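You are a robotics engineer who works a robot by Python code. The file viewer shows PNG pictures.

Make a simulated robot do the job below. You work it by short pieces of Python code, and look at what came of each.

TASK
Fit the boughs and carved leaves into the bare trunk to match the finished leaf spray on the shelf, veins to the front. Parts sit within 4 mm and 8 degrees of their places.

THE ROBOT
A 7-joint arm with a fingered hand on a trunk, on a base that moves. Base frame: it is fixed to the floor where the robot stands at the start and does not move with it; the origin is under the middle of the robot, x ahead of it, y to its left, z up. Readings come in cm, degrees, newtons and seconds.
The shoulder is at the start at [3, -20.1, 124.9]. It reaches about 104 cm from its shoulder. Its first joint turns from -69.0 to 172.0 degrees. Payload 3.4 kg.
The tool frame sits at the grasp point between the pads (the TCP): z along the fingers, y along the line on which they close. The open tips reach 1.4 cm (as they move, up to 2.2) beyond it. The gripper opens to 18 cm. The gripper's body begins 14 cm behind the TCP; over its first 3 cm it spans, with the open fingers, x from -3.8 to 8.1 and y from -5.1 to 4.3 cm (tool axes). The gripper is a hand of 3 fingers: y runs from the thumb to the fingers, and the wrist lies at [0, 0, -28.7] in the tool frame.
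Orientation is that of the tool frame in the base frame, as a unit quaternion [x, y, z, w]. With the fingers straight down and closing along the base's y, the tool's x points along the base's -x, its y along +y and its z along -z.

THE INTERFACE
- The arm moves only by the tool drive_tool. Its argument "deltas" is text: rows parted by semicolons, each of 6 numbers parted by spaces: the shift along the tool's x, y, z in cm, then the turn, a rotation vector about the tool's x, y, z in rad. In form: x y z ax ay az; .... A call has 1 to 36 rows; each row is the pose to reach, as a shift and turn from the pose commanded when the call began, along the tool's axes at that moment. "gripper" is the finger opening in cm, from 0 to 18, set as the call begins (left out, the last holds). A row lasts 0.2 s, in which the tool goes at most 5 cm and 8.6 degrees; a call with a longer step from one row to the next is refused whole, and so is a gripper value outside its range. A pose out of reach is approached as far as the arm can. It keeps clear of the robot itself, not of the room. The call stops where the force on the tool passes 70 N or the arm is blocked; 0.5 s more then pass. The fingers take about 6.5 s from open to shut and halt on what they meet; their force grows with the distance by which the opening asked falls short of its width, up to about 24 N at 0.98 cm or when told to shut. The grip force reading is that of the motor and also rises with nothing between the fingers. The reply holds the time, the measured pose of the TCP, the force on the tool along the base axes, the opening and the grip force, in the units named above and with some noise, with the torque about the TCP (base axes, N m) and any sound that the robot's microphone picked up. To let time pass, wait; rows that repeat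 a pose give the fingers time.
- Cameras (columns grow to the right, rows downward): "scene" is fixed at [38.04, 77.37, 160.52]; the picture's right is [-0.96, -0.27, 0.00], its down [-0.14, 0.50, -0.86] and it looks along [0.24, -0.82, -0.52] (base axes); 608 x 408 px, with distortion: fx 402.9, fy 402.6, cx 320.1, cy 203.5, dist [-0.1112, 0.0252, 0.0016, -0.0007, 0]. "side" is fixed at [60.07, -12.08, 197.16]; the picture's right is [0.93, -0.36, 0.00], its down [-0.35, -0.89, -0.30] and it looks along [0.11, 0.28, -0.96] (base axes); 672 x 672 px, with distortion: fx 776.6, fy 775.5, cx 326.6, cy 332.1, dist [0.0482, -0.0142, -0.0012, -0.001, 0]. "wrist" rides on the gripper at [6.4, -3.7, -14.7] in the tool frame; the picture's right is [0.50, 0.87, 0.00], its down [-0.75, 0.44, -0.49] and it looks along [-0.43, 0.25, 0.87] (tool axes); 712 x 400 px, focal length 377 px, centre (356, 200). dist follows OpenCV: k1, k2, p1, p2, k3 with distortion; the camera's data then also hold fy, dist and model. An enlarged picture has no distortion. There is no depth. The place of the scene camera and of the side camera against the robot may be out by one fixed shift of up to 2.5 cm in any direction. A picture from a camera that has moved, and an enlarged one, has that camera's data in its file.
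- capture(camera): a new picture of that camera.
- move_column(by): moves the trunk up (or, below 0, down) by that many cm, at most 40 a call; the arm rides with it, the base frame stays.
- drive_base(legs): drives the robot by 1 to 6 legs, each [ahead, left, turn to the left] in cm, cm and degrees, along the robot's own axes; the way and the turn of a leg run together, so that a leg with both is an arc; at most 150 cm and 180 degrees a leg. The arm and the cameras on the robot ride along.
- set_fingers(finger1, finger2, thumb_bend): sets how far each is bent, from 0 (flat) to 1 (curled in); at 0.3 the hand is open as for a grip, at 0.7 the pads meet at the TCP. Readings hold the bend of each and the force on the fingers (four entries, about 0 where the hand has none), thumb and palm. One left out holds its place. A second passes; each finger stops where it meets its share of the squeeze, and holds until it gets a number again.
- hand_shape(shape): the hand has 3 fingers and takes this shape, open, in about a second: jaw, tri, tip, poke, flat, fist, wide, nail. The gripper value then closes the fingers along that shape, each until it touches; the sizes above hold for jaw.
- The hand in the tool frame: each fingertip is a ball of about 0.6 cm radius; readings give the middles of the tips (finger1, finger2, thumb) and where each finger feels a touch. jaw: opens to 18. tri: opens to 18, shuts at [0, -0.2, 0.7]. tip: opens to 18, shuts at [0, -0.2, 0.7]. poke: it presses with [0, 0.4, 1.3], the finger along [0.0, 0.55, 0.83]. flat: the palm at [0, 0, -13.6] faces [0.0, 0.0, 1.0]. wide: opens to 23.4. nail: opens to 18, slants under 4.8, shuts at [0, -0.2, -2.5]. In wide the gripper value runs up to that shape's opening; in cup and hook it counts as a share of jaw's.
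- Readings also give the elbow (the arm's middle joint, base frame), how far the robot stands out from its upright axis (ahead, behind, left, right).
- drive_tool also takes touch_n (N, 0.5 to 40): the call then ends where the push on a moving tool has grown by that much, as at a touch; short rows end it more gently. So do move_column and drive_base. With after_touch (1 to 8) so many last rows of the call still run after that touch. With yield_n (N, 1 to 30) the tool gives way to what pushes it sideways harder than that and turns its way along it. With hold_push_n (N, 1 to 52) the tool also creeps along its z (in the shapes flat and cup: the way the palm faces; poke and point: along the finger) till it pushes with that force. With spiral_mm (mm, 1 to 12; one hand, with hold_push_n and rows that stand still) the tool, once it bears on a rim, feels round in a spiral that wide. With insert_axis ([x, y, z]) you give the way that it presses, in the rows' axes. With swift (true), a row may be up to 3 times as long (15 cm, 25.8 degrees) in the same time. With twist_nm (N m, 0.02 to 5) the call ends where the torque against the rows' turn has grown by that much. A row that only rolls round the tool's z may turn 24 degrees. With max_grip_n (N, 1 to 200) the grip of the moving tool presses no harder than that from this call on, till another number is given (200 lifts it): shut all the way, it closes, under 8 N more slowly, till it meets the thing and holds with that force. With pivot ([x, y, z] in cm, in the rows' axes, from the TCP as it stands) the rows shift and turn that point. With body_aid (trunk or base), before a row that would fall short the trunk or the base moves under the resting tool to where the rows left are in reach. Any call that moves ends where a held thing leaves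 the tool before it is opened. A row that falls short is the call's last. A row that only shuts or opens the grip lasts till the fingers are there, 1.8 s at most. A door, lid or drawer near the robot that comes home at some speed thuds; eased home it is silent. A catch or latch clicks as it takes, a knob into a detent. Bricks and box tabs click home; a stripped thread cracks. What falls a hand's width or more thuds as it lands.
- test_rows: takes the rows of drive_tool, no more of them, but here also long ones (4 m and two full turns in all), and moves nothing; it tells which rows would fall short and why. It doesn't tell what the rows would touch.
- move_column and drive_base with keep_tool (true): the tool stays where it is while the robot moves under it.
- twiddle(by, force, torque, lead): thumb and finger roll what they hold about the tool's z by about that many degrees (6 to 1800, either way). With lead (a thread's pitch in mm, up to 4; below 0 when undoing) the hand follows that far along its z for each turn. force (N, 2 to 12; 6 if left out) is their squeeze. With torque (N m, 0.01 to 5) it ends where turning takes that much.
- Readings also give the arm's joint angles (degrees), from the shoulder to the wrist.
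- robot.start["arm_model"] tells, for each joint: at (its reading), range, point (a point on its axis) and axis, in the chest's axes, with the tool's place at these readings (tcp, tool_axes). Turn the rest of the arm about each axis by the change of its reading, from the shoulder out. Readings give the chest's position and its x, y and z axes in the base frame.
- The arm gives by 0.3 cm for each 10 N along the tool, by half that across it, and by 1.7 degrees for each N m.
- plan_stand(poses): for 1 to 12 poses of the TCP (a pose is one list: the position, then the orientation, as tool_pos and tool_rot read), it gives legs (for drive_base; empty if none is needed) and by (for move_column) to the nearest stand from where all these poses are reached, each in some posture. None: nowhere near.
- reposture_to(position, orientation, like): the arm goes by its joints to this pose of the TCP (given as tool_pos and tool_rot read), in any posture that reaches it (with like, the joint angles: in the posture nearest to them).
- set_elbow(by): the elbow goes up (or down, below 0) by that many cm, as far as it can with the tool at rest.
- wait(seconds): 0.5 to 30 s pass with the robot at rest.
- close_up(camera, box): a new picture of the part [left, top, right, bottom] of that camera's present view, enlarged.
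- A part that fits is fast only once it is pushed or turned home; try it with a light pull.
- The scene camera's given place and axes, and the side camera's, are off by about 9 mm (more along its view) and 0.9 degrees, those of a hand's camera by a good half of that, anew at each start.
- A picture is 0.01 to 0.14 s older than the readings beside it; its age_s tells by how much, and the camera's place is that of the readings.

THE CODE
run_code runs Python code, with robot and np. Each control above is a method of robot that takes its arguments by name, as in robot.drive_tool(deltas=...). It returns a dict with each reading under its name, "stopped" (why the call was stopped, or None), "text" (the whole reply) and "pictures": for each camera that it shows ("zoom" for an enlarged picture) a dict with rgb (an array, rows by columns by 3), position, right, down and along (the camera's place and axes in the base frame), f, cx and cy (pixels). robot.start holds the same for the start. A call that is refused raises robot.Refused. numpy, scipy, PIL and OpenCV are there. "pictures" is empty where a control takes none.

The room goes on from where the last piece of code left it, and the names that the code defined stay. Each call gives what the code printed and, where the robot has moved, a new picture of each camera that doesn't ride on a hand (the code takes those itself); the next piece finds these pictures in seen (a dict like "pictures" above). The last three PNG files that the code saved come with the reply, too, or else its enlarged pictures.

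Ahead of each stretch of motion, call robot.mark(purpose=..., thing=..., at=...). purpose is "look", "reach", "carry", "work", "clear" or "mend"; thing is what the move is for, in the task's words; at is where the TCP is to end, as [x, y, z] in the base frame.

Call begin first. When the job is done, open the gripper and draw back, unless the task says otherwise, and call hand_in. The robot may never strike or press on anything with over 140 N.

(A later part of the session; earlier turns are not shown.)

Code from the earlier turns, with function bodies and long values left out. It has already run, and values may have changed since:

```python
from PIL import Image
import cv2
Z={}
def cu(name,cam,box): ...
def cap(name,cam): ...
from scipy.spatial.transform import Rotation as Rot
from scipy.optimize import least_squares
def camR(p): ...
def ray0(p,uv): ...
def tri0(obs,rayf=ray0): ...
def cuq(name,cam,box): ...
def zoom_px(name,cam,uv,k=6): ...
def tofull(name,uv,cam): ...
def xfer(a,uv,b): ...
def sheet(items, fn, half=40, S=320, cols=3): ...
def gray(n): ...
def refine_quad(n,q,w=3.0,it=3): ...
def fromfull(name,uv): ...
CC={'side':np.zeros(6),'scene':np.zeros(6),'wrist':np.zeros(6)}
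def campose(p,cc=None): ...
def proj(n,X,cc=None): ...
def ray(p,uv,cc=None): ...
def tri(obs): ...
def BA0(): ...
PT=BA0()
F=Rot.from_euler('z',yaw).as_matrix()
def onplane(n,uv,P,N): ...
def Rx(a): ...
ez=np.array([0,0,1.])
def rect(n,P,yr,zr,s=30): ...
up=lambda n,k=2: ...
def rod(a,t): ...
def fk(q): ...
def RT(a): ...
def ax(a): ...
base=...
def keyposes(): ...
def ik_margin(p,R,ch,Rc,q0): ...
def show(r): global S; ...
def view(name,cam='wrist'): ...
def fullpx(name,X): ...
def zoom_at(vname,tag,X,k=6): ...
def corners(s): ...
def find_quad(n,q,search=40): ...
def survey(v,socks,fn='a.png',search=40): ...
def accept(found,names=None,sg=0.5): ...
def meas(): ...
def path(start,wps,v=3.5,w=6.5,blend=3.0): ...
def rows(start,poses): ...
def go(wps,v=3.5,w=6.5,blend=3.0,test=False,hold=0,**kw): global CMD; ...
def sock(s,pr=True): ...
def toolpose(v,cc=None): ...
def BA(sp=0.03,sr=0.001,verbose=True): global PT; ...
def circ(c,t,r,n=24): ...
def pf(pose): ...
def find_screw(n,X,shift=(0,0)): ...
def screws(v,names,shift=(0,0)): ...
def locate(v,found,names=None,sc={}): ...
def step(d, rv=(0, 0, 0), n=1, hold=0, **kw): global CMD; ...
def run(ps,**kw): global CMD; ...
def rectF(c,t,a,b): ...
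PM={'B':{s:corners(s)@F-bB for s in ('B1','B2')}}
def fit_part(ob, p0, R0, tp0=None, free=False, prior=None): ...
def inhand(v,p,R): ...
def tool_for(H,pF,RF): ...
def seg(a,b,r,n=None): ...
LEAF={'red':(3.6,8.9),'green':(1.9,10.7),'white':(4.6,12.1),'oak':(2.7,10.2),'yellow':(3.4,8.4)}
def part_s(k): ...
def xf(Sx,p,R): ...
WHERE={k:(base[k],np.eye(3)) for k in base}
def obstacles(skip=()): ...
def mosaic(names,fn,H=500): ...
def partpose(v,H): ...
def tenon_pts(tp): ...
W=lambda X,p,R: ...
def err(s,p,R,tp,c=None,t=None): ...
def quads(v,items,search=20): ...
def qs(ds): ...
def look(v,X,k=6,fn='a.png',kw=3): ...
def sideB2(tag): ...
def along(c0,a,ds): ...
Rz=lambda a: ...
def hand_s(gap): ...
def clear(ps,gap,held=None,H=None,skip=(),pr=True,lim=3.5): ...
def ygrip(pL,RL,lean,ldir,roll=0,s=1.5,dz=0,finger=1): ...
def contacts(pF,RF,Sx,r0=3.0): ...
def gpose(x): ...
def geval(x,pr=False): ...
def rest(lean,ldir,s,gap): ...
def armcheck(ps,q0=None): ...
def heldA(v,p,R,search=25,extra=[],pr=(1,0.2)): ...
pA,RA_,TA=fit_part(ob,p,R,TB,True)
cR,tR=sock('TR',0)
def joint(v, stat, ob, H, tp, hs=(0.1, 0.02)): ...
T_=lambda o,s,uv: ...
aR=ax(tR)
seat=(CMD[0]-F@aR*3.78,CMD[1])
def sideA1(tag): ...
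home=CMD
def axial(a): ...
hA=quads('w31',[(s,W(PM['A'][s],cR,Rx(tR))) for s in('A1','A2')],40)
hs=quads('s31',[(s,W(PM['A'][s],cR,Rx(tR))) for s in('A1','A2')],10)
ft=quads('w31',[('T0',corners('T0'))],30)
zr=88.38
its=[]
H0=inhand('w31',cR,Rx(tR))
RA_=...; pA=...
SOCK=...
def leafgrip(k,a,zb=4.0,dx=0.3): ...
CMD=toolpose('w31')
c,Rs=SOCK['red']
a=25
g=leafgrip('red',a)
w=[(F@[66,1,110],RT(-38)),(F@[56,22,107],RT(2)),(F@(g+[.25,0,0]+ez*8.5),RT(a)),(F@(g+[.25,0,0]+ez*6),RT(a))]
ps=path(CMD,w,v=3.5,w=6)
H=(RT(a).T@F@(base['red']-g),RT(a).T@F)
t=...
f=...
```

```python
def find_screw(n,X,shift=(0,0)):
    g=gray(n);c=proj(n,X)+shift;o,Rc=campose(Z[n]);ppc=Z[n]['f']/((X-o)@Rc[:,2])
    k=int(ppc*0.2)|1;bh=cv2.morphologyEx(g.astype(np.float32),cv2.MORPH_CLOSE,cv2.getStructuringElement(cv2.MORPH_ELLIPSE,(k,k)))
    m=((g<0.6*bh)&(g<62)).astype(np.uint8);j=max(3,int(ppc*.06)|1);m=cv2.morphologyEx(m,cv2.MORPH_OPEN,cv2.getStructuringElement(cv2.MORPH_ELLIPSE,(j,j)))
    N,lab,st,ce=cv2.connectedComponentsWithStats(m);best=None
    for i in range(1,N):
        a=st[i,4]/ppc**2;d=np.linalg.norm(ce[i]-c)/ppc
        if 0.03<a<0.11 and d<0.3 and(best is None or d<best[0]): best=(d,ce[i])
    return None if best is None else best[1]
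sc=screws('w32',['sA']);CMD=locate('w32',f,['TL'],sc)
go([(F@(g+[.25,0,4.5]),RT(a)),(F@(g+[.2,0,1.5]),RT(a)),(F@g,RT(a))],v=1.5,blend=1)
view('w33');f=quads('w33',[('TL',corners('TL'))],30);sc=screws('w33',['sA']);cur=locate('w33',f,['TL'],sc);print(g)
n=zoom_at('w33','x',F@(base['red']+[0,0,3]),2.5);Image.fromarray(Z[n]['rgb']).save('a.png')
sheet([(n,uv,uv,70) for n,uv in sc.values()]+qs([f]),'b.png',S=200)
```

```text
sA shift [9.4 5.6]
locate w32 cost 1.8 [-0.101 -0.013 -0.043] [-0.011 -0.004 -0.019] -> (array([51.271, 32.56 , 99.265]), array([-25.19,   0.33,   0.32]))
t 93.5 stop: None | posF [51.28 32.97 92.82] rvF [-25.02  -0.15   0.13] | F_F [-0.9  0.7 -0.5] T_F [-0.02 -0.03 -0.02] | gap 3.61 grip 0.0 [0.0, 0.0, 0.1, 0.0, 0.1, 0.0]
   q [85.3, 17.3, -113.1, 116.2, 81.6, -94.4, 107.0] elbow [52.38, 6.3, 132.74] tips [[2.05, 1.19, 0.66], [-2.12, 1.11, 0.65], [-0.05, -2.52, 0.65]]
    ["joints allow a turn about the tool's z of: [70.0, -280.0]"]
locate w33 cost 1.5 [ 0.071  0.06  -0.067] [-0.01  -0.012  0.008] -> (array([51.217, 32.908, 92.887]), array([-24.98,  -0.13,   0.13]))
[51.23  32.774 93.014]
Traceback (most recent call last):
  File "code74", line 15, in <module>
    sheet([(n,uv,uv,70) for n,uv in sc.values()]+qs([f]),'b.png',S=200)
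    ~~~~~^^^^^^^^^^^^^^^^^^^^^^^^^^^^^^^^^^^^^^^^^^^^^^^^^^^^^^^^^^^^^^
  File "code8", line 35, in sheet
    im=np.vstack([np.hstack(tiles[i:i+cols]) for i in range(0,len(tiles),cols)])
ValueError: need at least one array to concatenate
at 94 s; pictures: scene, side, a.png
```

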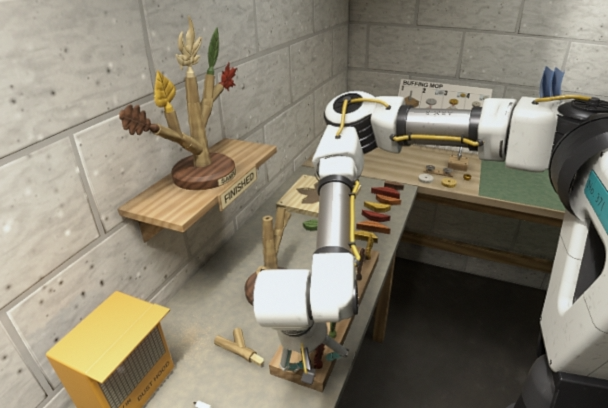

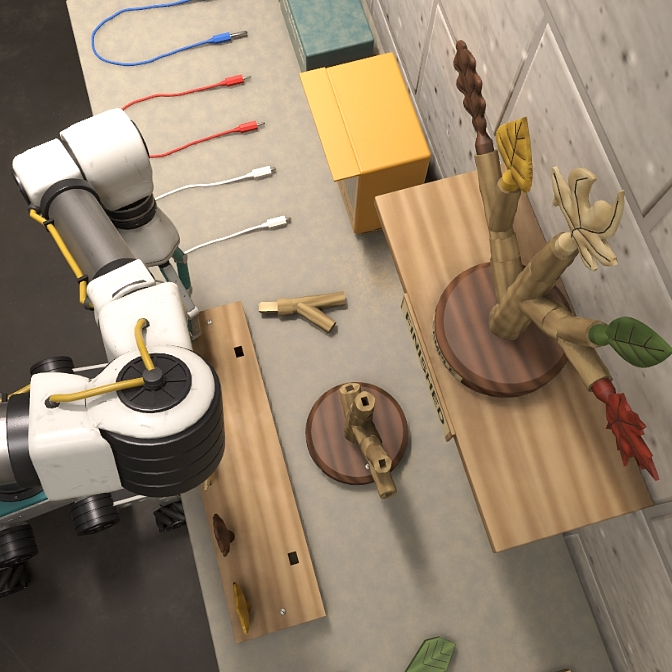

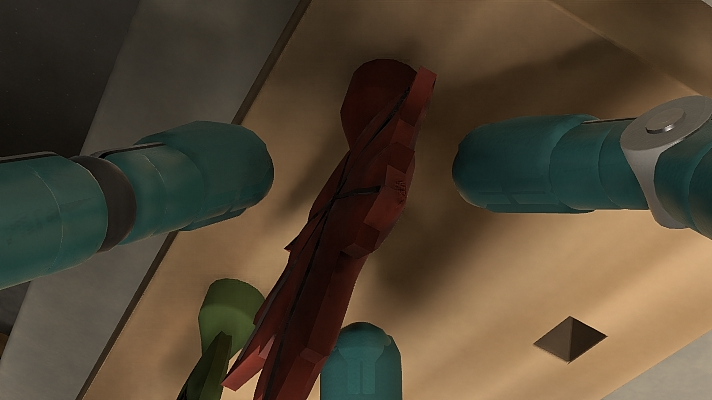

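```python
step([0,-.08,0],hold=5,gripper=0,max_grip_n=12)
view('w34');f=quads('w34',[('RA',corners('RA'))],30);cur=locate('w34',f)
n=zoom_at('w34','x',F@(base['red']+[0,0,3]),2.5);Image.fromarray(Z[n]['rgb']).save('a.png')
```

```text
t 96.1 stop: None | posF [51.31 32.93 92.81] rvF [-24.94  -0.07   0.13] | F_F [ 0.3  0.  -0.1] T_F [-0.    0.01 -0.01] | gap 0.99 grip 8.7 [8.9, 6.2, 0.0, 0.1, 11.5, 0.0]
   q [85.3, 17.4, -113.2, 116.2, 81.5, -94.3, 106.9] elbow [52.61, 6.15, 133.02] tips [[0.46, 0.31, 0.61], [-0.65, 0.48, 0.63], [-0.01, -1.17, 0.74]]
    ['mean force: [0.05, 0.01, -0.04]', 'touch: [[0.37, 0.14, 0.69], [-0.44, 0.17, 0.61], [-0.03, -0.82, 0.68]]']
w34_RA shift [ 1.4 -5.1] shape 2.6 sc 69
locate w34 cost 6.3 [ 0.026 -0.036  0.039] [ 0.004  0.012 -0.034] -> (array([51.257, 32.815, 92.935]), array([-24.99,  -0.13,   0.17]))
at 96 s; pictures: scene, side, a.png
```

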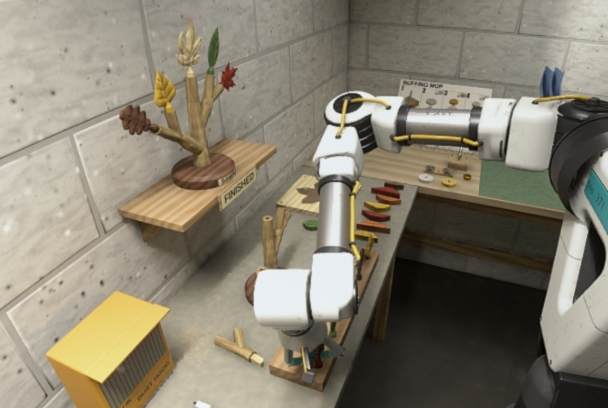

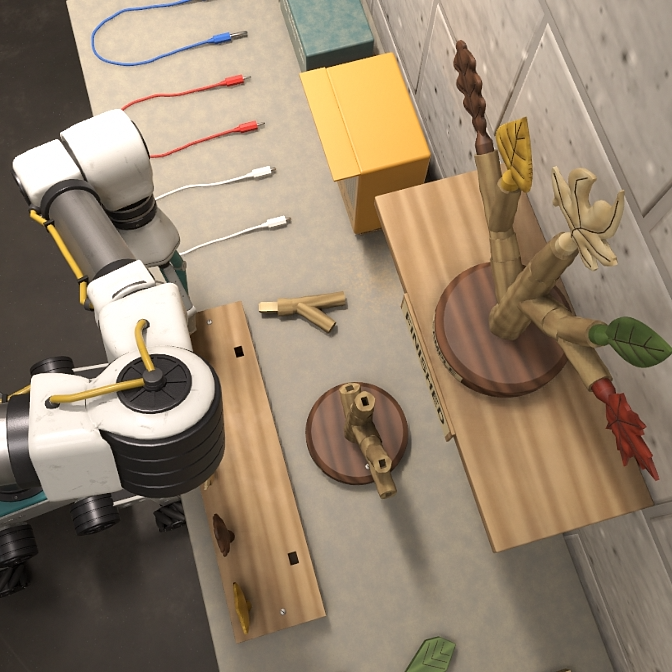

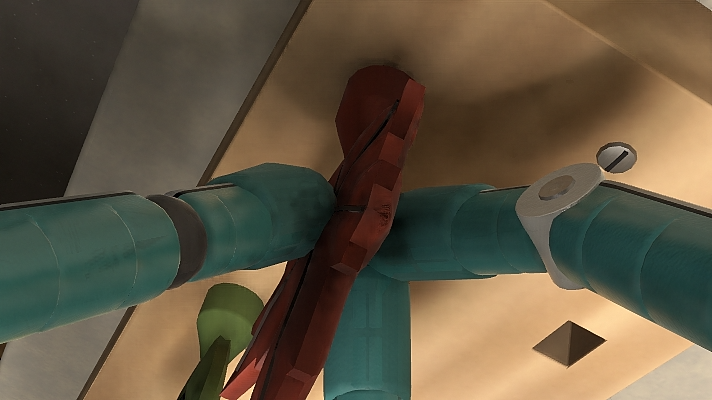

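```python
HR=inhand('w34',base['red'],np.eye(3));c,Rs=SOCK['red']
robot.mark(purpose='carry',thing='red leaf',at=list(tool_for(HR,c,Rs)[0]))
go([(CMD[0]+[0,0,3.2],CMD[1])],v=1.0)
view('w35');TLf=np.array([.73,1.03,1.9,.14,.28,0,0]);p,R=partpose('w35',HR);X=W(tenon_pts(TLf),p,R);n=zoom_at('w35','ten',X.mean(0))
sheet([(n,proj(n,X.mean(0)),proj(n,X[[0,1,3]]),170)],'a.png',S=600,cols=1)
preR=tool_for(HR,c+Rs[:,2]*4.0,Rs)
w=[tool_for(HR,np.array([54,31,98]),Rx(-3)),tool_for(HR,np.array([62,8,104]),Rx(-50)),tool_for(HR,np.array([67,-1.5,104.7]),Rx(-71)),preR]
ps=path(CMD,w,v=3,w=6);o=clear(ps,1,'red',HR);print(robot.test_rows(deltas=rows(CMD,ps))['text'])
```

```text
t 97.7 stop: None | posF [51.19 32.81 96.18] rvF [-24.79   0.1   -0.36] | F_F [0.7 1.4 0.1] T_F [ 0.   -0.04 -0.01] | gap 0.99 grip 8.5 [8.0, 6.0, 0.0, 0.0, 11.6, 0.1]
   q [87.8, 18.4, -110.5, 118.3, 84.8, -96.4, 107.3] elbow [52.47, 5.88, 134.75] tips [[0.46, 0.31, 0.61], [-0.72, 0.4, 0.64], [-0.01, -1.17, 0.74]]
    ['touch: [[0.38, 0.12, 0.72], [-0.64, 0.09, 0.54], [0.02, -0.74, 0.76]]', "joints allow a turn about the tool's z of: [60.0, -270.0]"]
20 rows {('hand', 'shelf'): (2.57, 19), ('part', 'A'): (1.24, 19), ('part', 'green'): (2.52, 0), ('part', 'rack'): (1.59, 0)}
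every row is in reach
fingertips at the last pose, as now bent (base frame): [[71.3, -11.5, 105.2], [71.2, -12.2, 104.4], [69.7, -11.6, 104.8]]
at 98 s; pictures: scene, side, a.png
```

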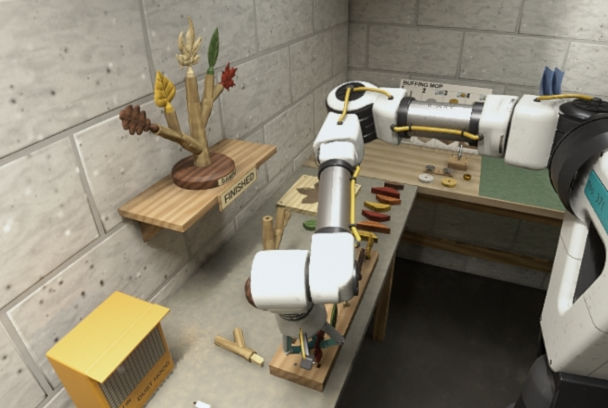

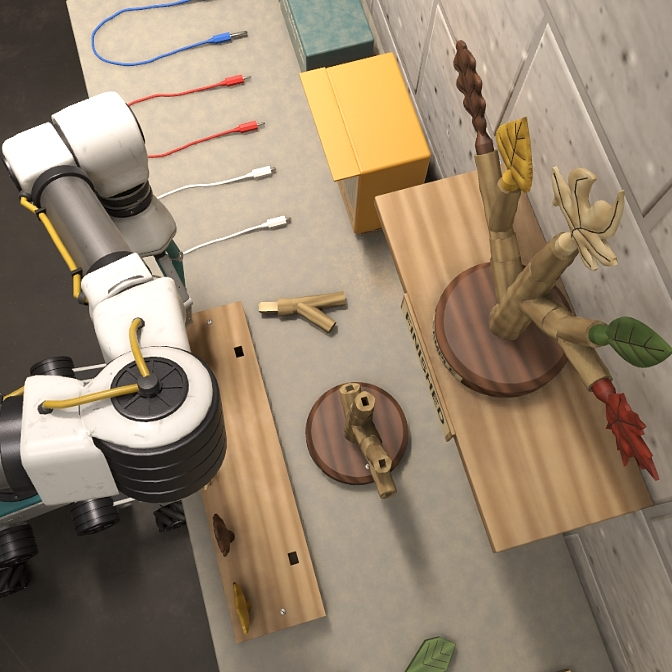

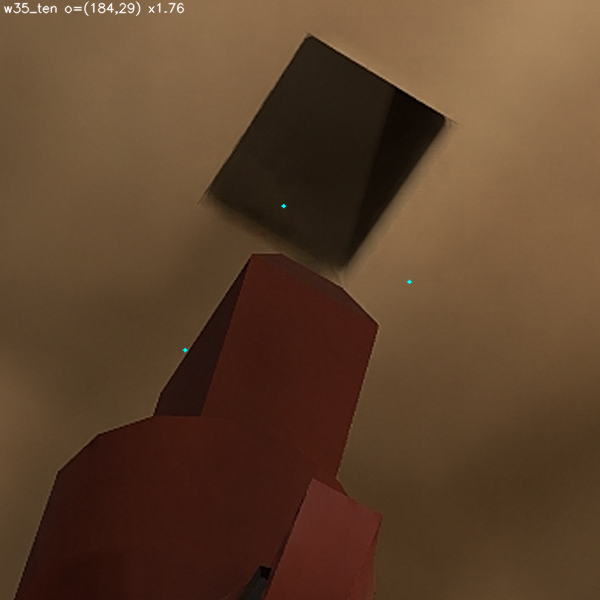

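```python
TLf=np.array([.73,1.03,1.5,.14,.28,0,0])
preR=tool_for(HR,c+Rs[:,2]*3.1,Rs);w[-1]=preR
ps=path(CMD,w,v=3,w=6);o=clear(ps,1,'red',HR);run(ps)
def sockc(k):
    c,Rs=SOCK[k];return (c+np.array([[-1,1,0],[1,1,0],[1,-1,0],[-1,-1,0]])*[.365,.515,0]@Rs.T)@F.T
def prelook(v,k,H,hw=130,hs=60,hc=40):
    view('w'+v);view('c'+v,'scene');view('s'+v,'side')
    p,R=partpose('w'+v,H);X=W(tenon_pts(TLf),p,R);m=(X[:4].mean(0)*2+sockc(k).mean(0))/3
    for cam in 'wcs': zoom_at(cam+v,'ten',m)
    m2=F@(p-R[:,2]*1.3)
    sheet([(f'w{v}_ten',proj(f'w{v}_ten',m),proj(f'w{v}_ten',np.vstack([X[[0,1,3]],sockc(k)])),hw),(f's{v}_ten',proj(f's{v}_ten',m2),proj(f's{v}_ten',X[:4]),hs),(f'c{v}_ten',proj(f'c{v}_ten',m2),proj(f'c{v}_ten',X[:4]),hc)],'a.png',S=520,cols=3)
    mosaic([f's{v}_ten',f'c{v}_ten'],'b.png',410)
prelook('36','red',HR,hw=130,hs=65,hc=40)
```

```text
20 rows {('hand', 'shelf'): (2.58, 19), ('part', 'A'): (0.34, 19), ('part', 'green'): (2.52, 0), ('part', 'rack'): (1.59, 0)}
t 102.3 stop: None | posF [ 71.75  -4.83 104.79] rvF [47.51 -0.26 -0.19] | F_F [-0.8  0.6 -0.8] T_F [ 0.02 -0.01  0.  ] | gap 0.99 grip 8.3 [7.9, 6.0, 0.1, 0.0, 11.7, 0.0]
   q [83.2, 61.9, -91.7, 51.0, 139.4, -87.8, -9.8] elbow [36.26, -17.93, 134.74] tips [[0.46, 0.31, 0.61], [-0.72, 0.4, 0.64], [-0.01, -1.17, 0.74]]
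    ['touch: [[0.4, 0.11, 0.75], [-0.6, 0.02, 0.53], [0.0, -0.83, 0.73]]']
at 102 s; pictures: scene, side, a.png, b.png
```

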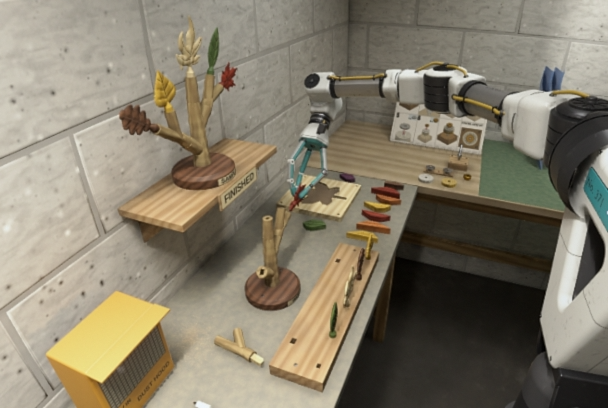

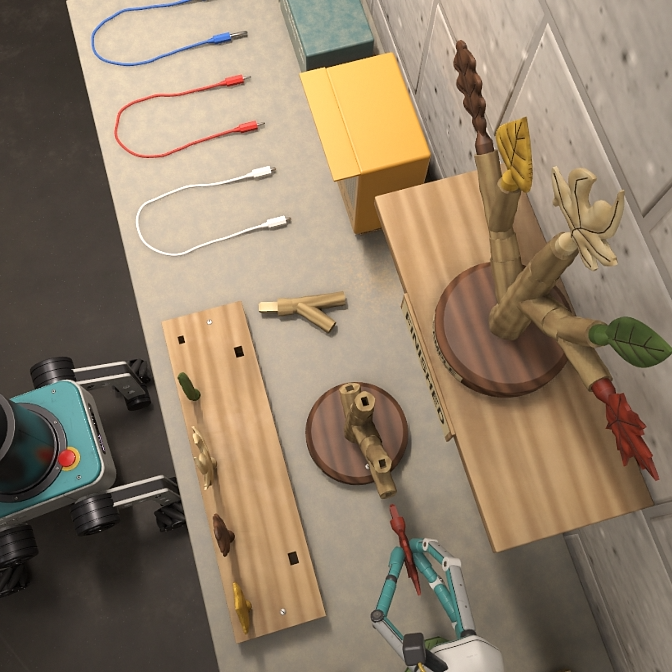

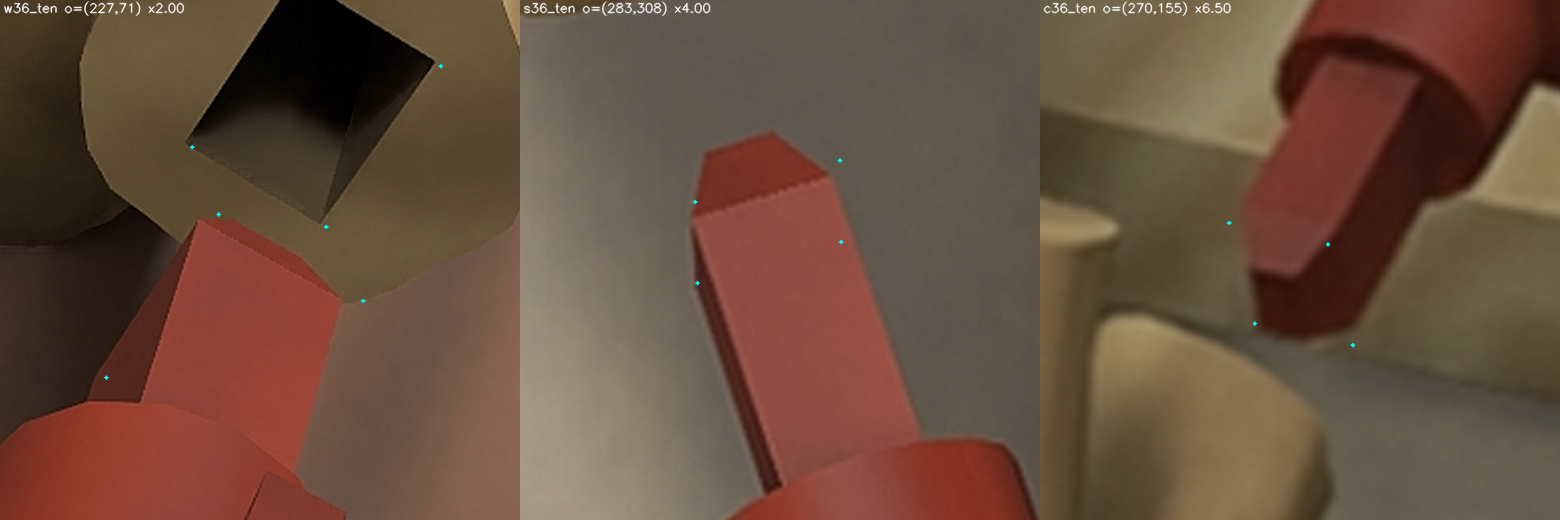

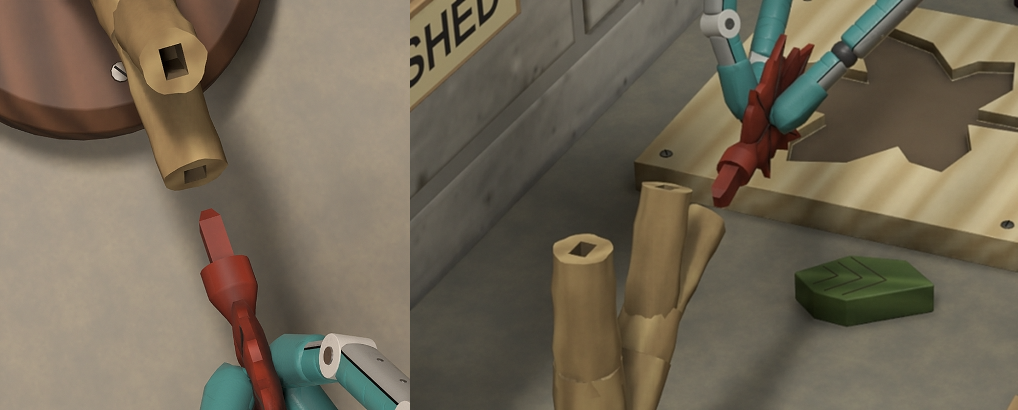

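```python
def joint(v,stat,ob,H,tp,hs=(0.2,0.05),free=False):
    pm,Rm=meas()
    def un(x):
        cc=dict(CC);cc[v]=x[:6];Hn=(H[0]+x[6:9],Rot.from_rotvec(x[9:12]).as_matrix()@H[1]);t=toolpose(v,cc);return cc,Hn,t,(np.r_[x[12:],0,0] if free else tp)
    def res(x):
        cc,Hn,t,tq=un(x);p,R=partpose(t,Hn);TP=tenon_pts(tq);B=TP[:4]*[1,1,0];r=[]
        for k,n,uv,s in ob:
            if isinstance(k,tuple) and k[0]=='e':
                a,b=proj(n,W(np.array([TP[k[1]],B[k[1]]]),p,R),cc);d=(b-a)/np.linalg.norm(b-a);e=np.asarray(uv)-a;r.append([(d[0]*e[1]-d[1]*e[0])/s])
            else:
                X={'t':TP[:4],'u':TP[4:],'b':B}[k[0]][[k[1]]] if isinstance(k,tuple) else np.atleast_2d(k)
                r.append(((proj(n,W(X,p,R),cc)-np.atleast_2d(uv))/s).ravel())
        if free: r.append((tq-tp)/0.2)
        return np.concatenate([((proj(n,np.atleast_2d(X),cc)-np.atleast_2d(q))/1.0).ravel() for X,n,q in stat]+r+[x[:3]/0.1,x[3:6]/0.001,(t[0]-pm)/0.1,Rot.from_matrix(t[1]@Rm.T).as_rotvec()/0.0015,x[6:9]/hs[0],x[9:12]/hs[1]])
    s=least_squares(res,np.r_[np.zeros(12),tp[:5]] if free else np.zeros(12));cc,Hn,t,tq=un(s.x);CC[v]=s.x[:6];sd=np.sqrt(np.diag(np.linalg.pinv(s.jac.T@s.jac)))
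    print('joint cost',round(s.cost,1),'max',np.abs(s.fun).max().round(1),'tool',pf(t),'dH',s.x[6:9],np.degrees(s.x[9:12]),'sd',np.degrees(sd[9:12]),tq if free else '')
    if free: tp[:]=tq
    return Hn,partpose(t,Hn)
def picks(n,o,s,d,sg): return [((k[0],int(k[1])),n,T_(o,s,uv),sg) for k,uv in d.items()]
ob=picks('w36_ten',(227,71),2,dict(t0=(198,218),t1=(342,299),t3=(92,379),u0=(234,220),u1=(303,258),e0=(141,402),e1=(295,473)),.8)
ob+=picks('s36_ten',(283,308),4,dict(t0=(172,217),t1=(312,177),u0=(186,151),u1=(253,131),e0=(263,486),e1=(399,440)),.5)
ob+=picks('c36_ten',(270,155),6.5,dict(t1=(202,205),t0=(299,226),u1=(210,268),u0=(256,278),t3=(319,325),b1=(284,53),b0=(381,77)),.6)
q,_,_=find_quad('w36_ten',proj('w36_ten',sockc('red')),15);print(q-proj('w36_ten',sockc('red')))
HR,(p,R)=joint('w36',[(sockc('red'),'w36_ten',q)],ob,HR,TLf,free=True)
err(None,p,R,TLf,c,Rs)
```

```text
[[-3.378 -2.868]
 [-2.702 -2.347]
 [-2.997 -1.354]
 [-3.758 -1.947]]
joint cost 21.1 max 1.8 tool (array([ 71.798,  -4.805, 104.86 ]), array([47.48, -0.39, -0.24])) dH [ 0.058 -0.106 -0.217] [-0.514 -0.572 -0.777] sd [0.242 0.805 0.379] [0.703 0.998 1.43  0.18  0.376 0.    0.   ]
tip in socket frame [-0.05  -0.136  1.313] base [-0.063 -0.117  3.119] rot [-0.609 -0.399  0.845]
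at 102 s; pictures: none, as the robot has not moved
```

```python
def insert(v,k,H,ds=(2.7,2.3,2.0,1.8,1.6,1.4,1.15,.85,.55,.3,.1),touch=3):
    global CMD,seat,aS
    c,Rs=SOCK[k];CMD=toolpose(v);seat=tool_for(H,c,Rs);aS=Rs[:,2]
    robot.mark(purpose='work',thing=k+' leaf',at=list(seat[0]))
    return run(along(seat,aS,ds),touch_n=touch)
def chk(v,k,fn='a.png'):
    c,Rs=SOCK[k];view('w'+v);view('c'+v,'scene');view('s'+v,'side');X=F@(c+Rs[:,2]*1.5)
    ns=[zoom_at('w'+v,'x',X,4),zoom_at('s'+v,'x',X),zoom_at('c'+v,'x',X)]
    sheet([(n,proj(n,X),None,h) for n,h in zip(ns,(190,190,110)) if n],fn,S=400,cols=3)
r=insert('w36','red',HR);chk('37','red');err(None,*partpose(meas(),HR),TLf,c,Rs)
```

```text
t 105.1 stop: stopped in row 11: the force on the tool changed by as much as was asked; the commanded pose now lies on the row's line, as far along as the tool got | posF [ 71.86  -2.52 104.28] rvF [48.45  0.7  -0.13] | F_F [ 0.1 -0.8  0.6] T_F [0.02 0.   0.01] | gap 1.09 grip 10.5 [9.5, 7.7, 0.0, 0.0, 13.8, 0.1]
   q [81.7, 61.3, -90.7, 53.4, 139.7, -86.3, -8.0] elbow [36.19, -17.44, 134.25] tips [[0.46, 0.31, 0.61], [-0.56, 0.44, 0.65], [-0.01, -1.17, 0.74]]
    ['touch: [[0.37, 0.14, 0.76], [-0.53, 0.11, 0.63], [-0.01, -0.79, 0.54]]', "stopped in row 11: the force on the tool changed by as much as was asked; the commanded pose now lies on the row's line, as far along as the tool got"]
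tip in socket frame [-0.074  0.111 -1.041] base [-0.062  0.099  0.766] rot [0.372 0.379 0.127]
at 105 s; pictures: scene, side, a.png
```

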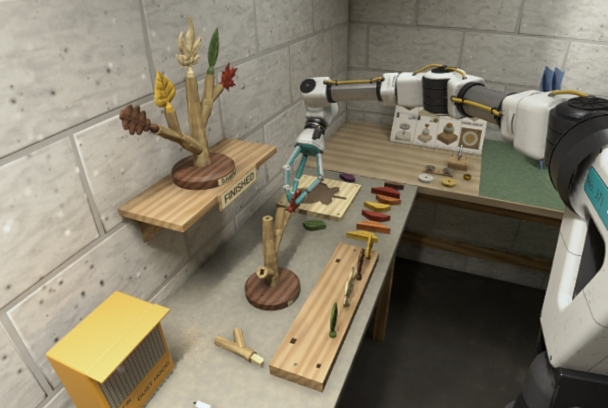

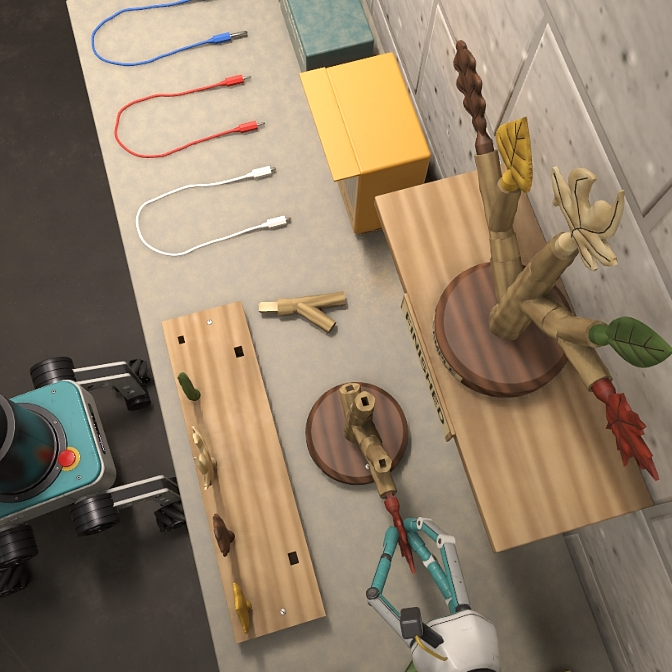

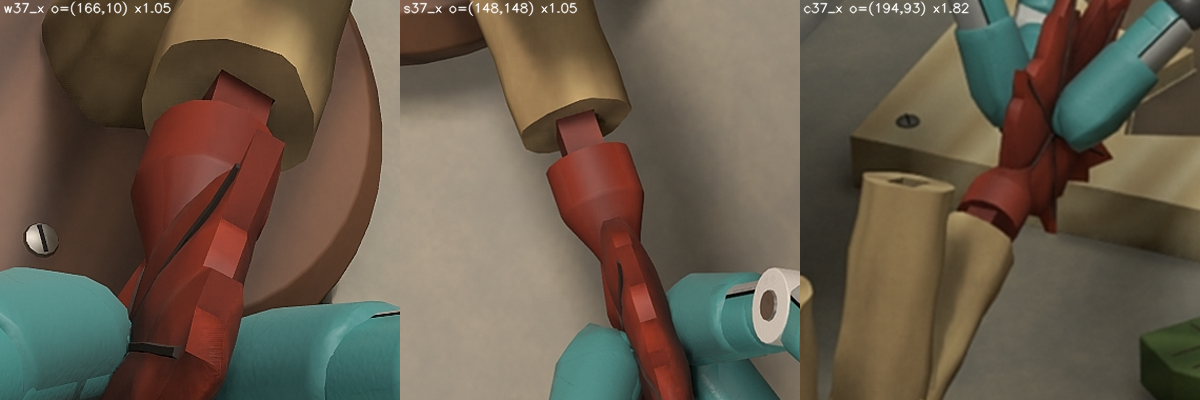

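```python
p0=CMD
r=run([(p0[0]+F@(Rs@[.05,-.08,-d]),p0[1]) for d in (.1,.3,.5,.7,.9,1.1,1.3)],touch_n=7)
chk('38','red');err(None,*partpose(meas(),HR),TLf,c,Rs)
```

```text
t 106.7 stop: stopped in row 6: the force on the tool changed by as much as was asked; the commanded pose now lies on the row's line, as far along as the tool got | posF [ 72.01  -2.45 104.13] rvF [48.46  0.53 -0.29] | F_F [ 0.9 -1.9  0.3] T_F [-0.    0.03  0.03] | gap 1.14 grip 11.8 [11.8, 9.2, 0.1, 0.0, 16.1, 0.0]
   q [81.6, 61.4, -90.3, 53.8, 139.4, -86.1, -7.6] elbow [36.11, -17.39, 134.3] tips [[0.46, 0.31, 0.61], [-0.57, 0.4, 0.47], [-0.01, -1.17, 0.74]]
    ['touch: [[0.42, 0.08, 0.64], [-0.49, 0.12, 0.62], [-0.06, -0.93, 0.59]]', "stopped in row 6: the force on the tool changed by as much as was asked; the commanded pose now lies on the row's line, as far along as the tool got"]
tip in socket frame [ 0.095 -0.013 -1.148] base [ 0.1   -0.025  0.658] rot [0.374 0.151 0.141]
at 107 s; pictures: scene, side, a.png
```

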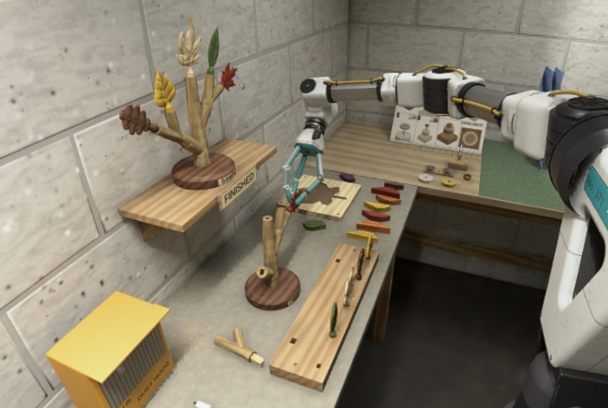

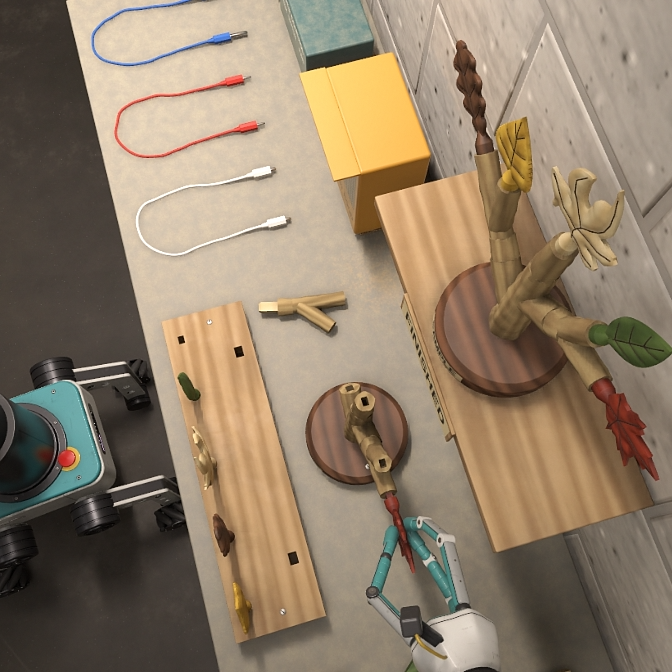

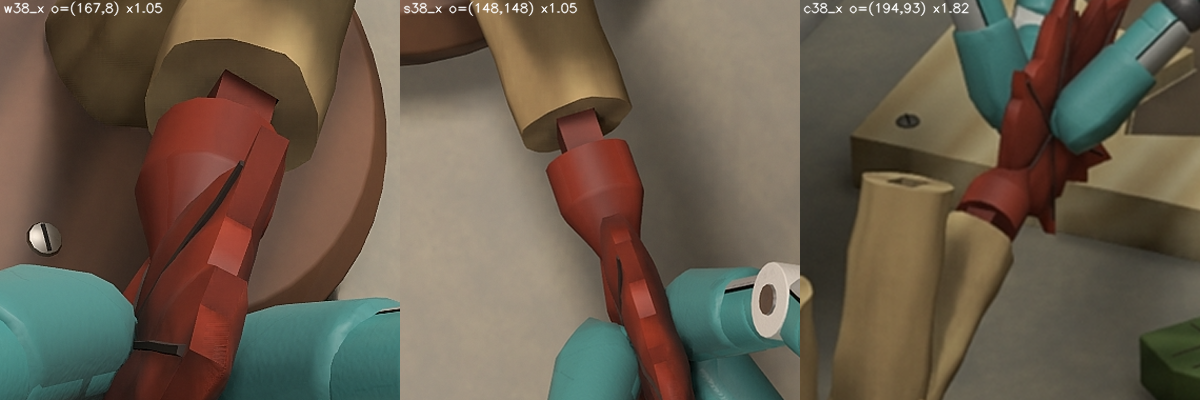

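```python
for s,n,uv,i,t in (('A1','w20_A1',T_((226,64),1.05,(149,113)),1,22.1),('B1','w3_B1',T_((260,87),1.24,(141,121)),2,6.8)):
    ds=np.arange(.5,3,.01);X=PT[f'{s}_{i}']-ds[:,None]*(F@ax(t));e=np.linalg.norm(proj(n,X)-uv,axis=1);print(s,ds[e.argmin()],e.min())
view('w38');view('c38','scene');view('s38','side')
sc=screws('w38',['sR']);locate('w38',{},sc=sc)
p,R=partpose('w38',HR);err(None,p,R,TLf,c,Rs)
quads('s38',[('A1',sockc('green'))],10)
Bq=W(tenon_pts(TLf)[:4]*[1,1,0],p,R);ring=W(np.vstack([circ([0,0,0],0,.79,16)@F]),p,R)
its=[]
for cam,h in zip('wsc',(110,60,35)):
    n=zoom_at(cam+'38','j',F@c);its.append((n,proj(n,F@(c+Rs[:,2]*.4)),proj(n,np.vstack([sockc('red'),ring])),h))
sheet(its,'a.png',S=520)
```

```text
A1 1.8800000000000012 0.38778967473854276
B1 1.8700000000000012 0.5213436622064967
sR shift [-1.6 -1.1]
locate w38 cost 3.8 [ 0.02   0.003 -0.079] [ 0.05  -0.    -0.056] -> (array([ 71.984,  -2.395, 104.244]), array([48.36,  0.57, -0.17]))
tip in socket frame [ 0.058  0.102 -1.169] base [0.067 0.093 0.637] rot [0.273 0.268 0.186]
s38_A1 shift [ 0.6 -2.9] shape 0.1 sc 80
at 107 s; pictures: a.png
```

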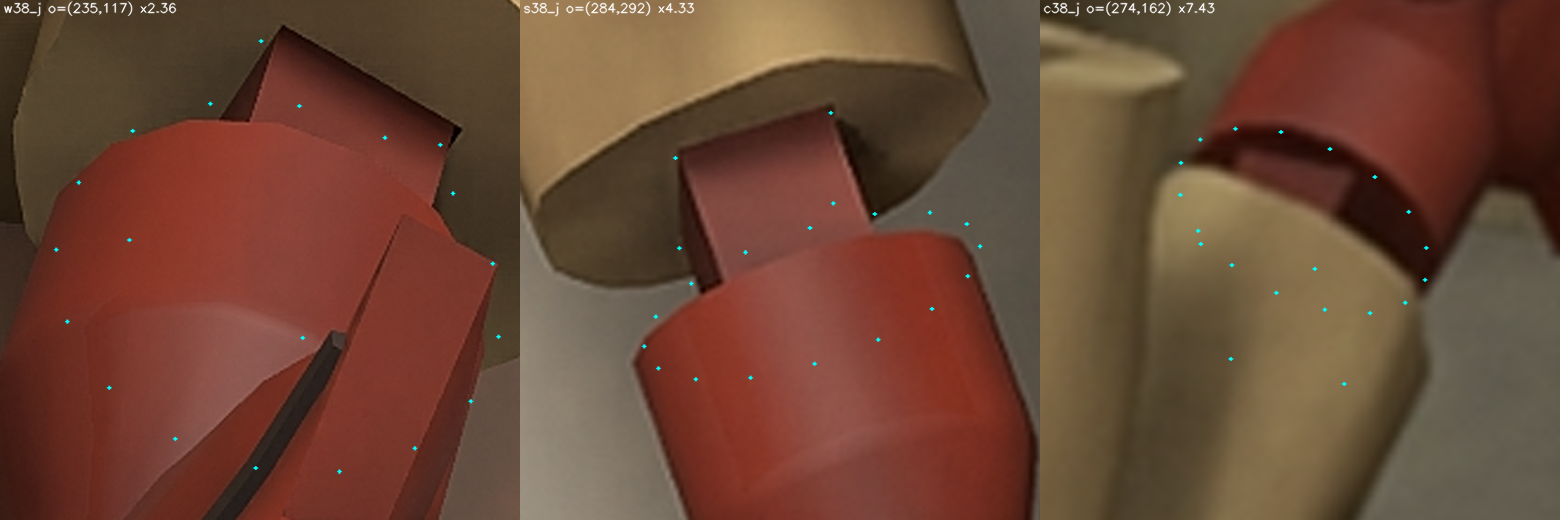

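```python
n=zoom_at('s38','h',F@base['red']);q,_,_=find_quad(n,proj(n,rectF(base['red'],0,.86,1.16)),10);hq=np.array([onplane(n,u,[0,0,88.39],ez) for u in q])@F;print(hq,hq.mean(0))
feat={}
for k,o in {'rt':[('sc_g',(278.5,222)),('w0_bA',(517,166))],'rc':[('sc_g',(276.5,327.5)),('w0_l2',(520,297))]}.items():
    X,e=tri(o);feat[k]=F.T@X-hq.mean(0);print(k,feat[k],e)
Xf=W(np.array(list(feat.values())),p,R);its=[]
for cam,k,h in (('w',2.5,200),('s',6,170),('c',6,100)):
    n=zoom_at(cam+'38','l',Xf.mean(0),k);its.append((n,proj(n,Xf.mean(0)),proj(n,Xf),h))
sheet(its,'a.png',S=520)
```

```text
[[50.517 33.073 88.39 ]
 [51.375 33.073 88.39 ]
 [51.376 31.905 88.39 ]
 [50.515 31.903 88.39 ]] [50.946 32.489 88.39 ]
rt [-0.498  0.059  8.752] [0.01, 0.01]
rc [-0.359 -0.156  3.134] [0.02, 0.02]
at 107 s; pictures: a.png
```

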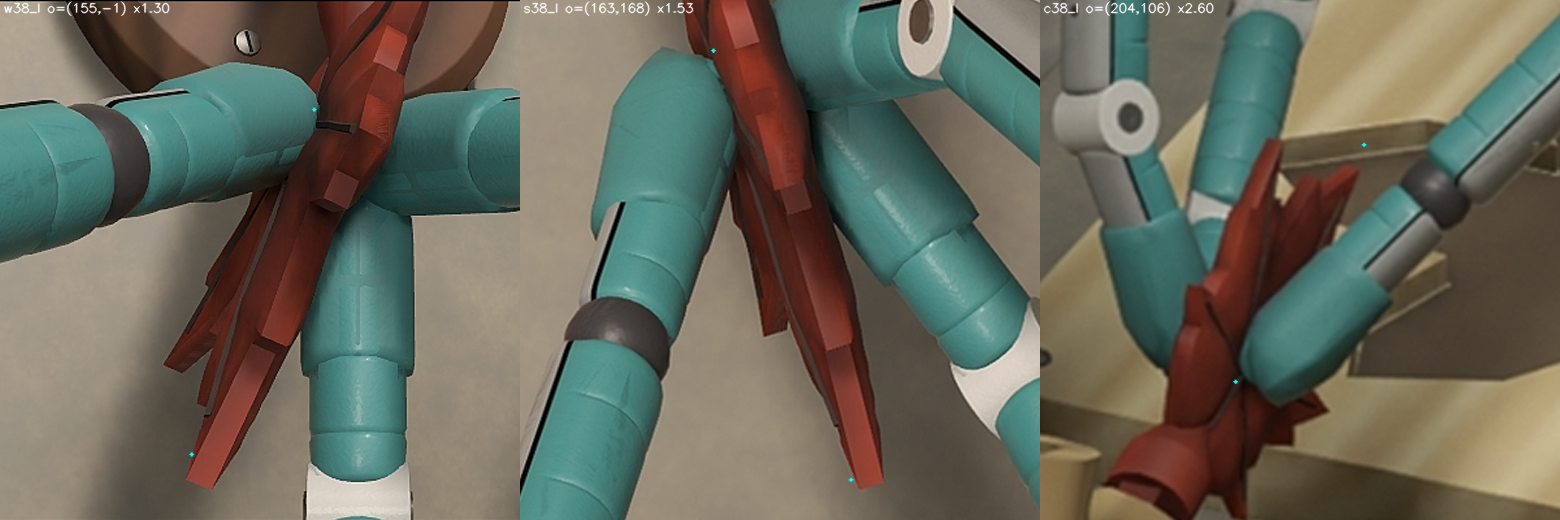

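```python
X,e=tri([('w38_l',T_((155,-1),1.3,(186,479))),('s38_l',T_((163,168),520/340,(341,490))),('c38_l',T_((204,106),2.6,(319,169)))]);print(e)
print('tip now',Rs.T@(F.T@X-c),'expected',feat['rt']+[0,0,.75])
# bough pose now
hs=quads('s38',[('A1',sockc('green'))],10);hc=quads('c38',[('A1',sockc('green'))],6)
pA2,RA2,_=fit_part([(PM['A']['A1'],*hs['A1'],.4),(PM['A']['A2'][[0,1]],'w38_j',[T_((235,117),520/220,(281,25)),T_((235,117),520/220,(462,129))],1.5),(PM['A']['A2'][[0,1]],'s38_j',[T_((284,292),520/120,(158,151)),T_((284,292),520/120,(314,104))],.6)],cR,Rx(tR),TA,prior=(.02,.02))
err('TR',pA2,RA2,TA);c2=pA2+RA2@PM['A']['A2'].mean(0);Rs2=RA2@Rx(-26.2);print('mouth moved',Rs.T@(c2-c),'tip in new socket frame',Rs2.T@(F.T@X-c2))
```

```text
[0.01, 0.02, 0.01]
tip now [-0.227 -0.525  9.358] expected [-0.498  0.059  9.502]
s38_A1 shift [ 0.6 -2.9] shape 0.1 sc 80
c38_A1 shift [-0.9 -2.6] shape 7.1 sc 22
part [71.474  8.867 99.921] [45.992  0.025  0.035] cost 1.6 max 0.9 sd [0.019 0.013 0.014] [0.126 0.133 0.135] []
tip in socket frame [-0.     0.012 -2.785] base [ 0.002 -0.01   0.008] rot [-0.037  0.036  0.022]
mouth moved [0.02  0.108 0.015] tip in new socket frame [-0.267 -0.683  9.339]
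at 107 s; pictures: 394_zoom.png, 395_zoom.png
```

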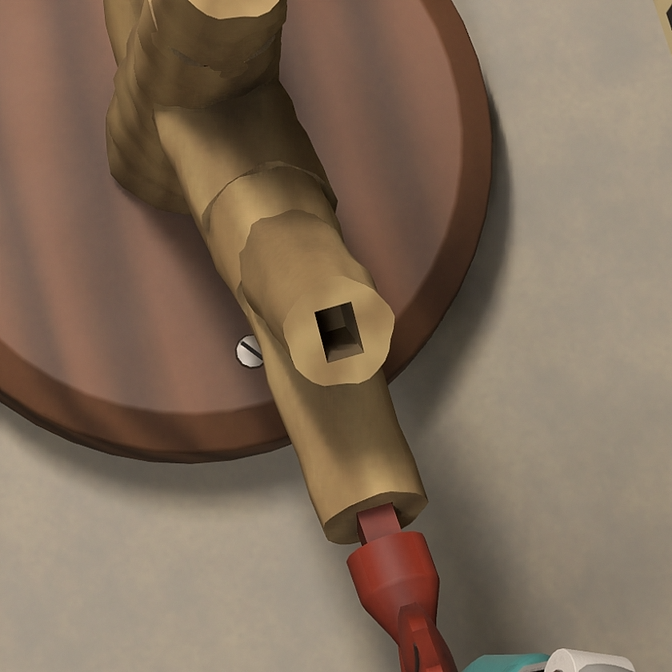

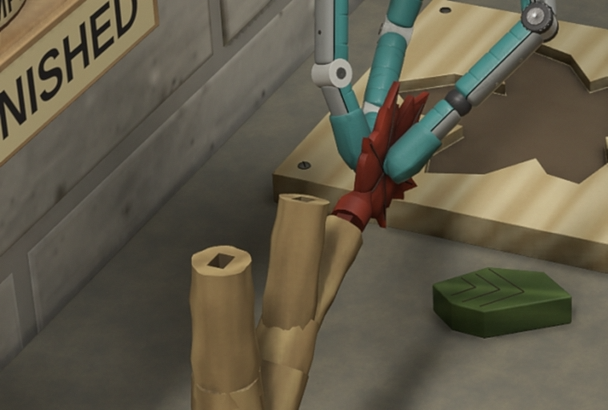

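```python
def swing(pose,piv,Rs,rv,d):
    Q=F@Rs@Rot.from_rotvec(np.radians(rv)).as_matrix()@Rs.T@F.T;P=F@piv
    return P+Q@(pose[0]-P)+F@Rs[:,2]*d,Q@pose[1]
p0=toolpose('w38');CMD=p0;piv=c2-Rs2[:,2]*.4;rv=np.array([-3.7,-1.2,0])
r=run([swing(p0,piv,Rs2,rv*.5,.12),swing(p0,piv,Rs2,rv,.15)]+[swing(p0,piv,Rs2,rv,-d) for d in (0,.2,.4,.6,.8,1.0,1.15)],touch_n=6)
chk('39','red')
```

```text
t 109.2 stop: stopped in row 9: the force on the tool changed by as much as was asked; the commanded pose now lies on the row's line, as far along as the tool got | posF [ 71.7   -1.67 104.26] rvF [44.69 -0.22 -1.05] | F_F [ 0.5 -2.   1. ] T_F [-0.01 -0.02 -0.01] | gap 1.14 grip 11.5 [11.4, 9.0, 0.0, 0.1, 15.8, 0.1]
   q [83.3, 64.5, -91.4, 62.5, 135.7, -81.0, -2.4] elbow [34.65, -18.6, 135.03] tips [[0.46, 0.31, 0.61], [-0.57, 0.4, 0.47], [-0.01, -1.17, 0.74]]
    ['touch: [[0.25, 0.06, 0.66], [-0.46, 0.15, 0.66], [-0.04, -0.95, 0.58]]', "stopped in row 9: the force on the tool changed by as much as was asked; the commanded pose now lies on the row's line, as far along as the tool got"]
at 109 s; pictures: scene, side, a.png
```

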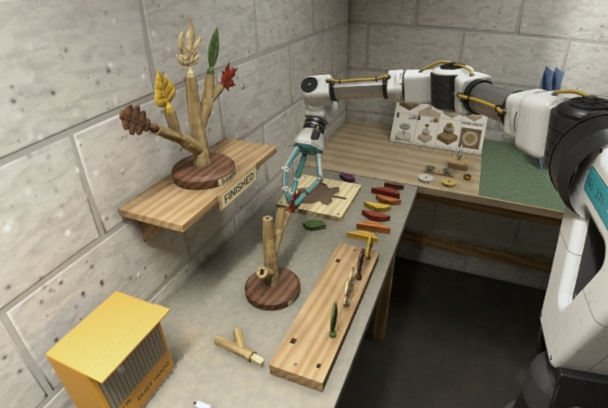

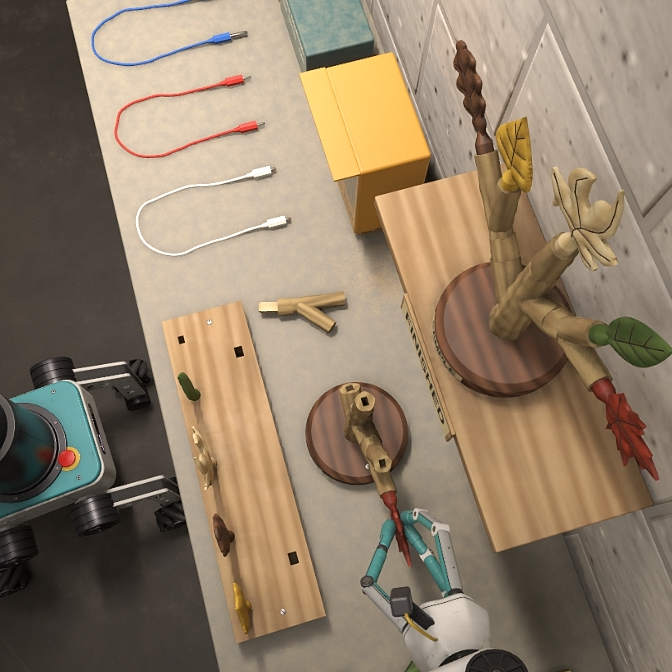

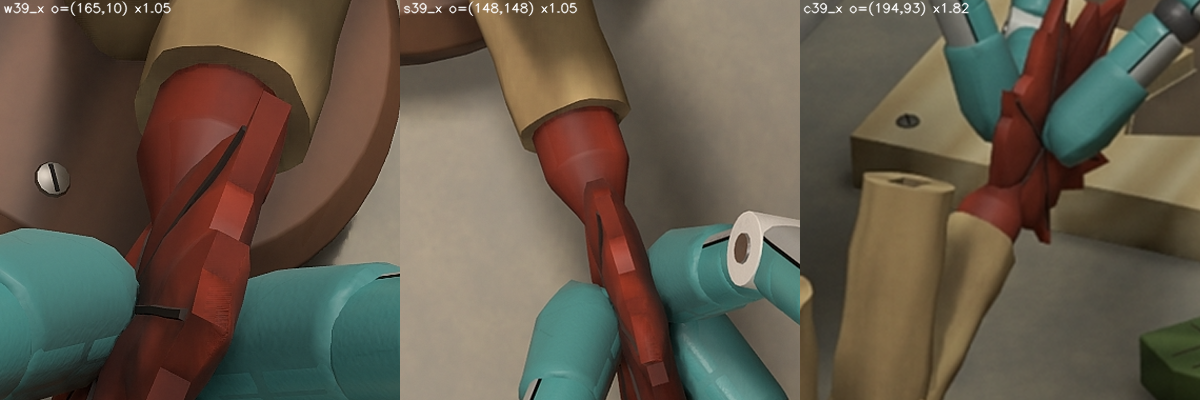

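```python
WHERE['red']=(c,Rs);p0=CMD
robot.mark(purpose='clear',thing='red leaf',at=list(p0[0]+F@ax(-45)*7))
run([(p0[0]+F@[x,0,0],p0[1]) for x in (0,.05,.12,.18)],gripper=3.6)
g=leafgrip('green',0,4.3)
w1=[(CMD[0]+F@ax(-45)*7,CMD[1])]
w2=[(F@[63,-4,111],RT(-32)),(F@[53.5,19,107.5],RT(-3)),(F@(g+[.2,0,10]),RT(0)),(F@(g+[.2,0,7.5]),RT(0))]
ps=path(CMD,w1+w2,v=3,w=6,blend=2);o=clear(ps,3.6);print(robot.test_rows(deltas=rows(CMD,ps+[(F@g,RT(0))]))['text'])
chk('40','red')
```

```text
t 111.7 stop: None | posF [ 71.94  -1.68 104.47] rvF [44.69 -0.22 -1.05] | F_F [-1.1  0.5  0.4] T_F [0.01 0.02 0.  ] | gap 3.72 grip 0.0 [0.1, 0.1, 0.1, 0.0, 0.0, 0.0]
   q [83.2, 64.2, -91.3, 62.2, 135.7, -81.2, -2.5] elbow [34.67, -18.37, 134.88] tips [[2.14, 1.18, 0.65], [-2.1, 1.22, 0.71], [0.02, -2.39, 0.66]]
19 rows {('hand', 'A'): (3.24, 0), ('hand', 'red'): (0.58, 0), ('hand', 'green'): (1.29, 18), ('hand', 'shelf'): (2.02, 1)}
every row is in reach
fingertips at the last pose, as now bent (base frame): [[54.7, 21.4, 92.6], [54.3, 17.2, 92.6], [50.9, 19.6, 92.6]]
at 112 s; pictures: scene, side, a.png
```

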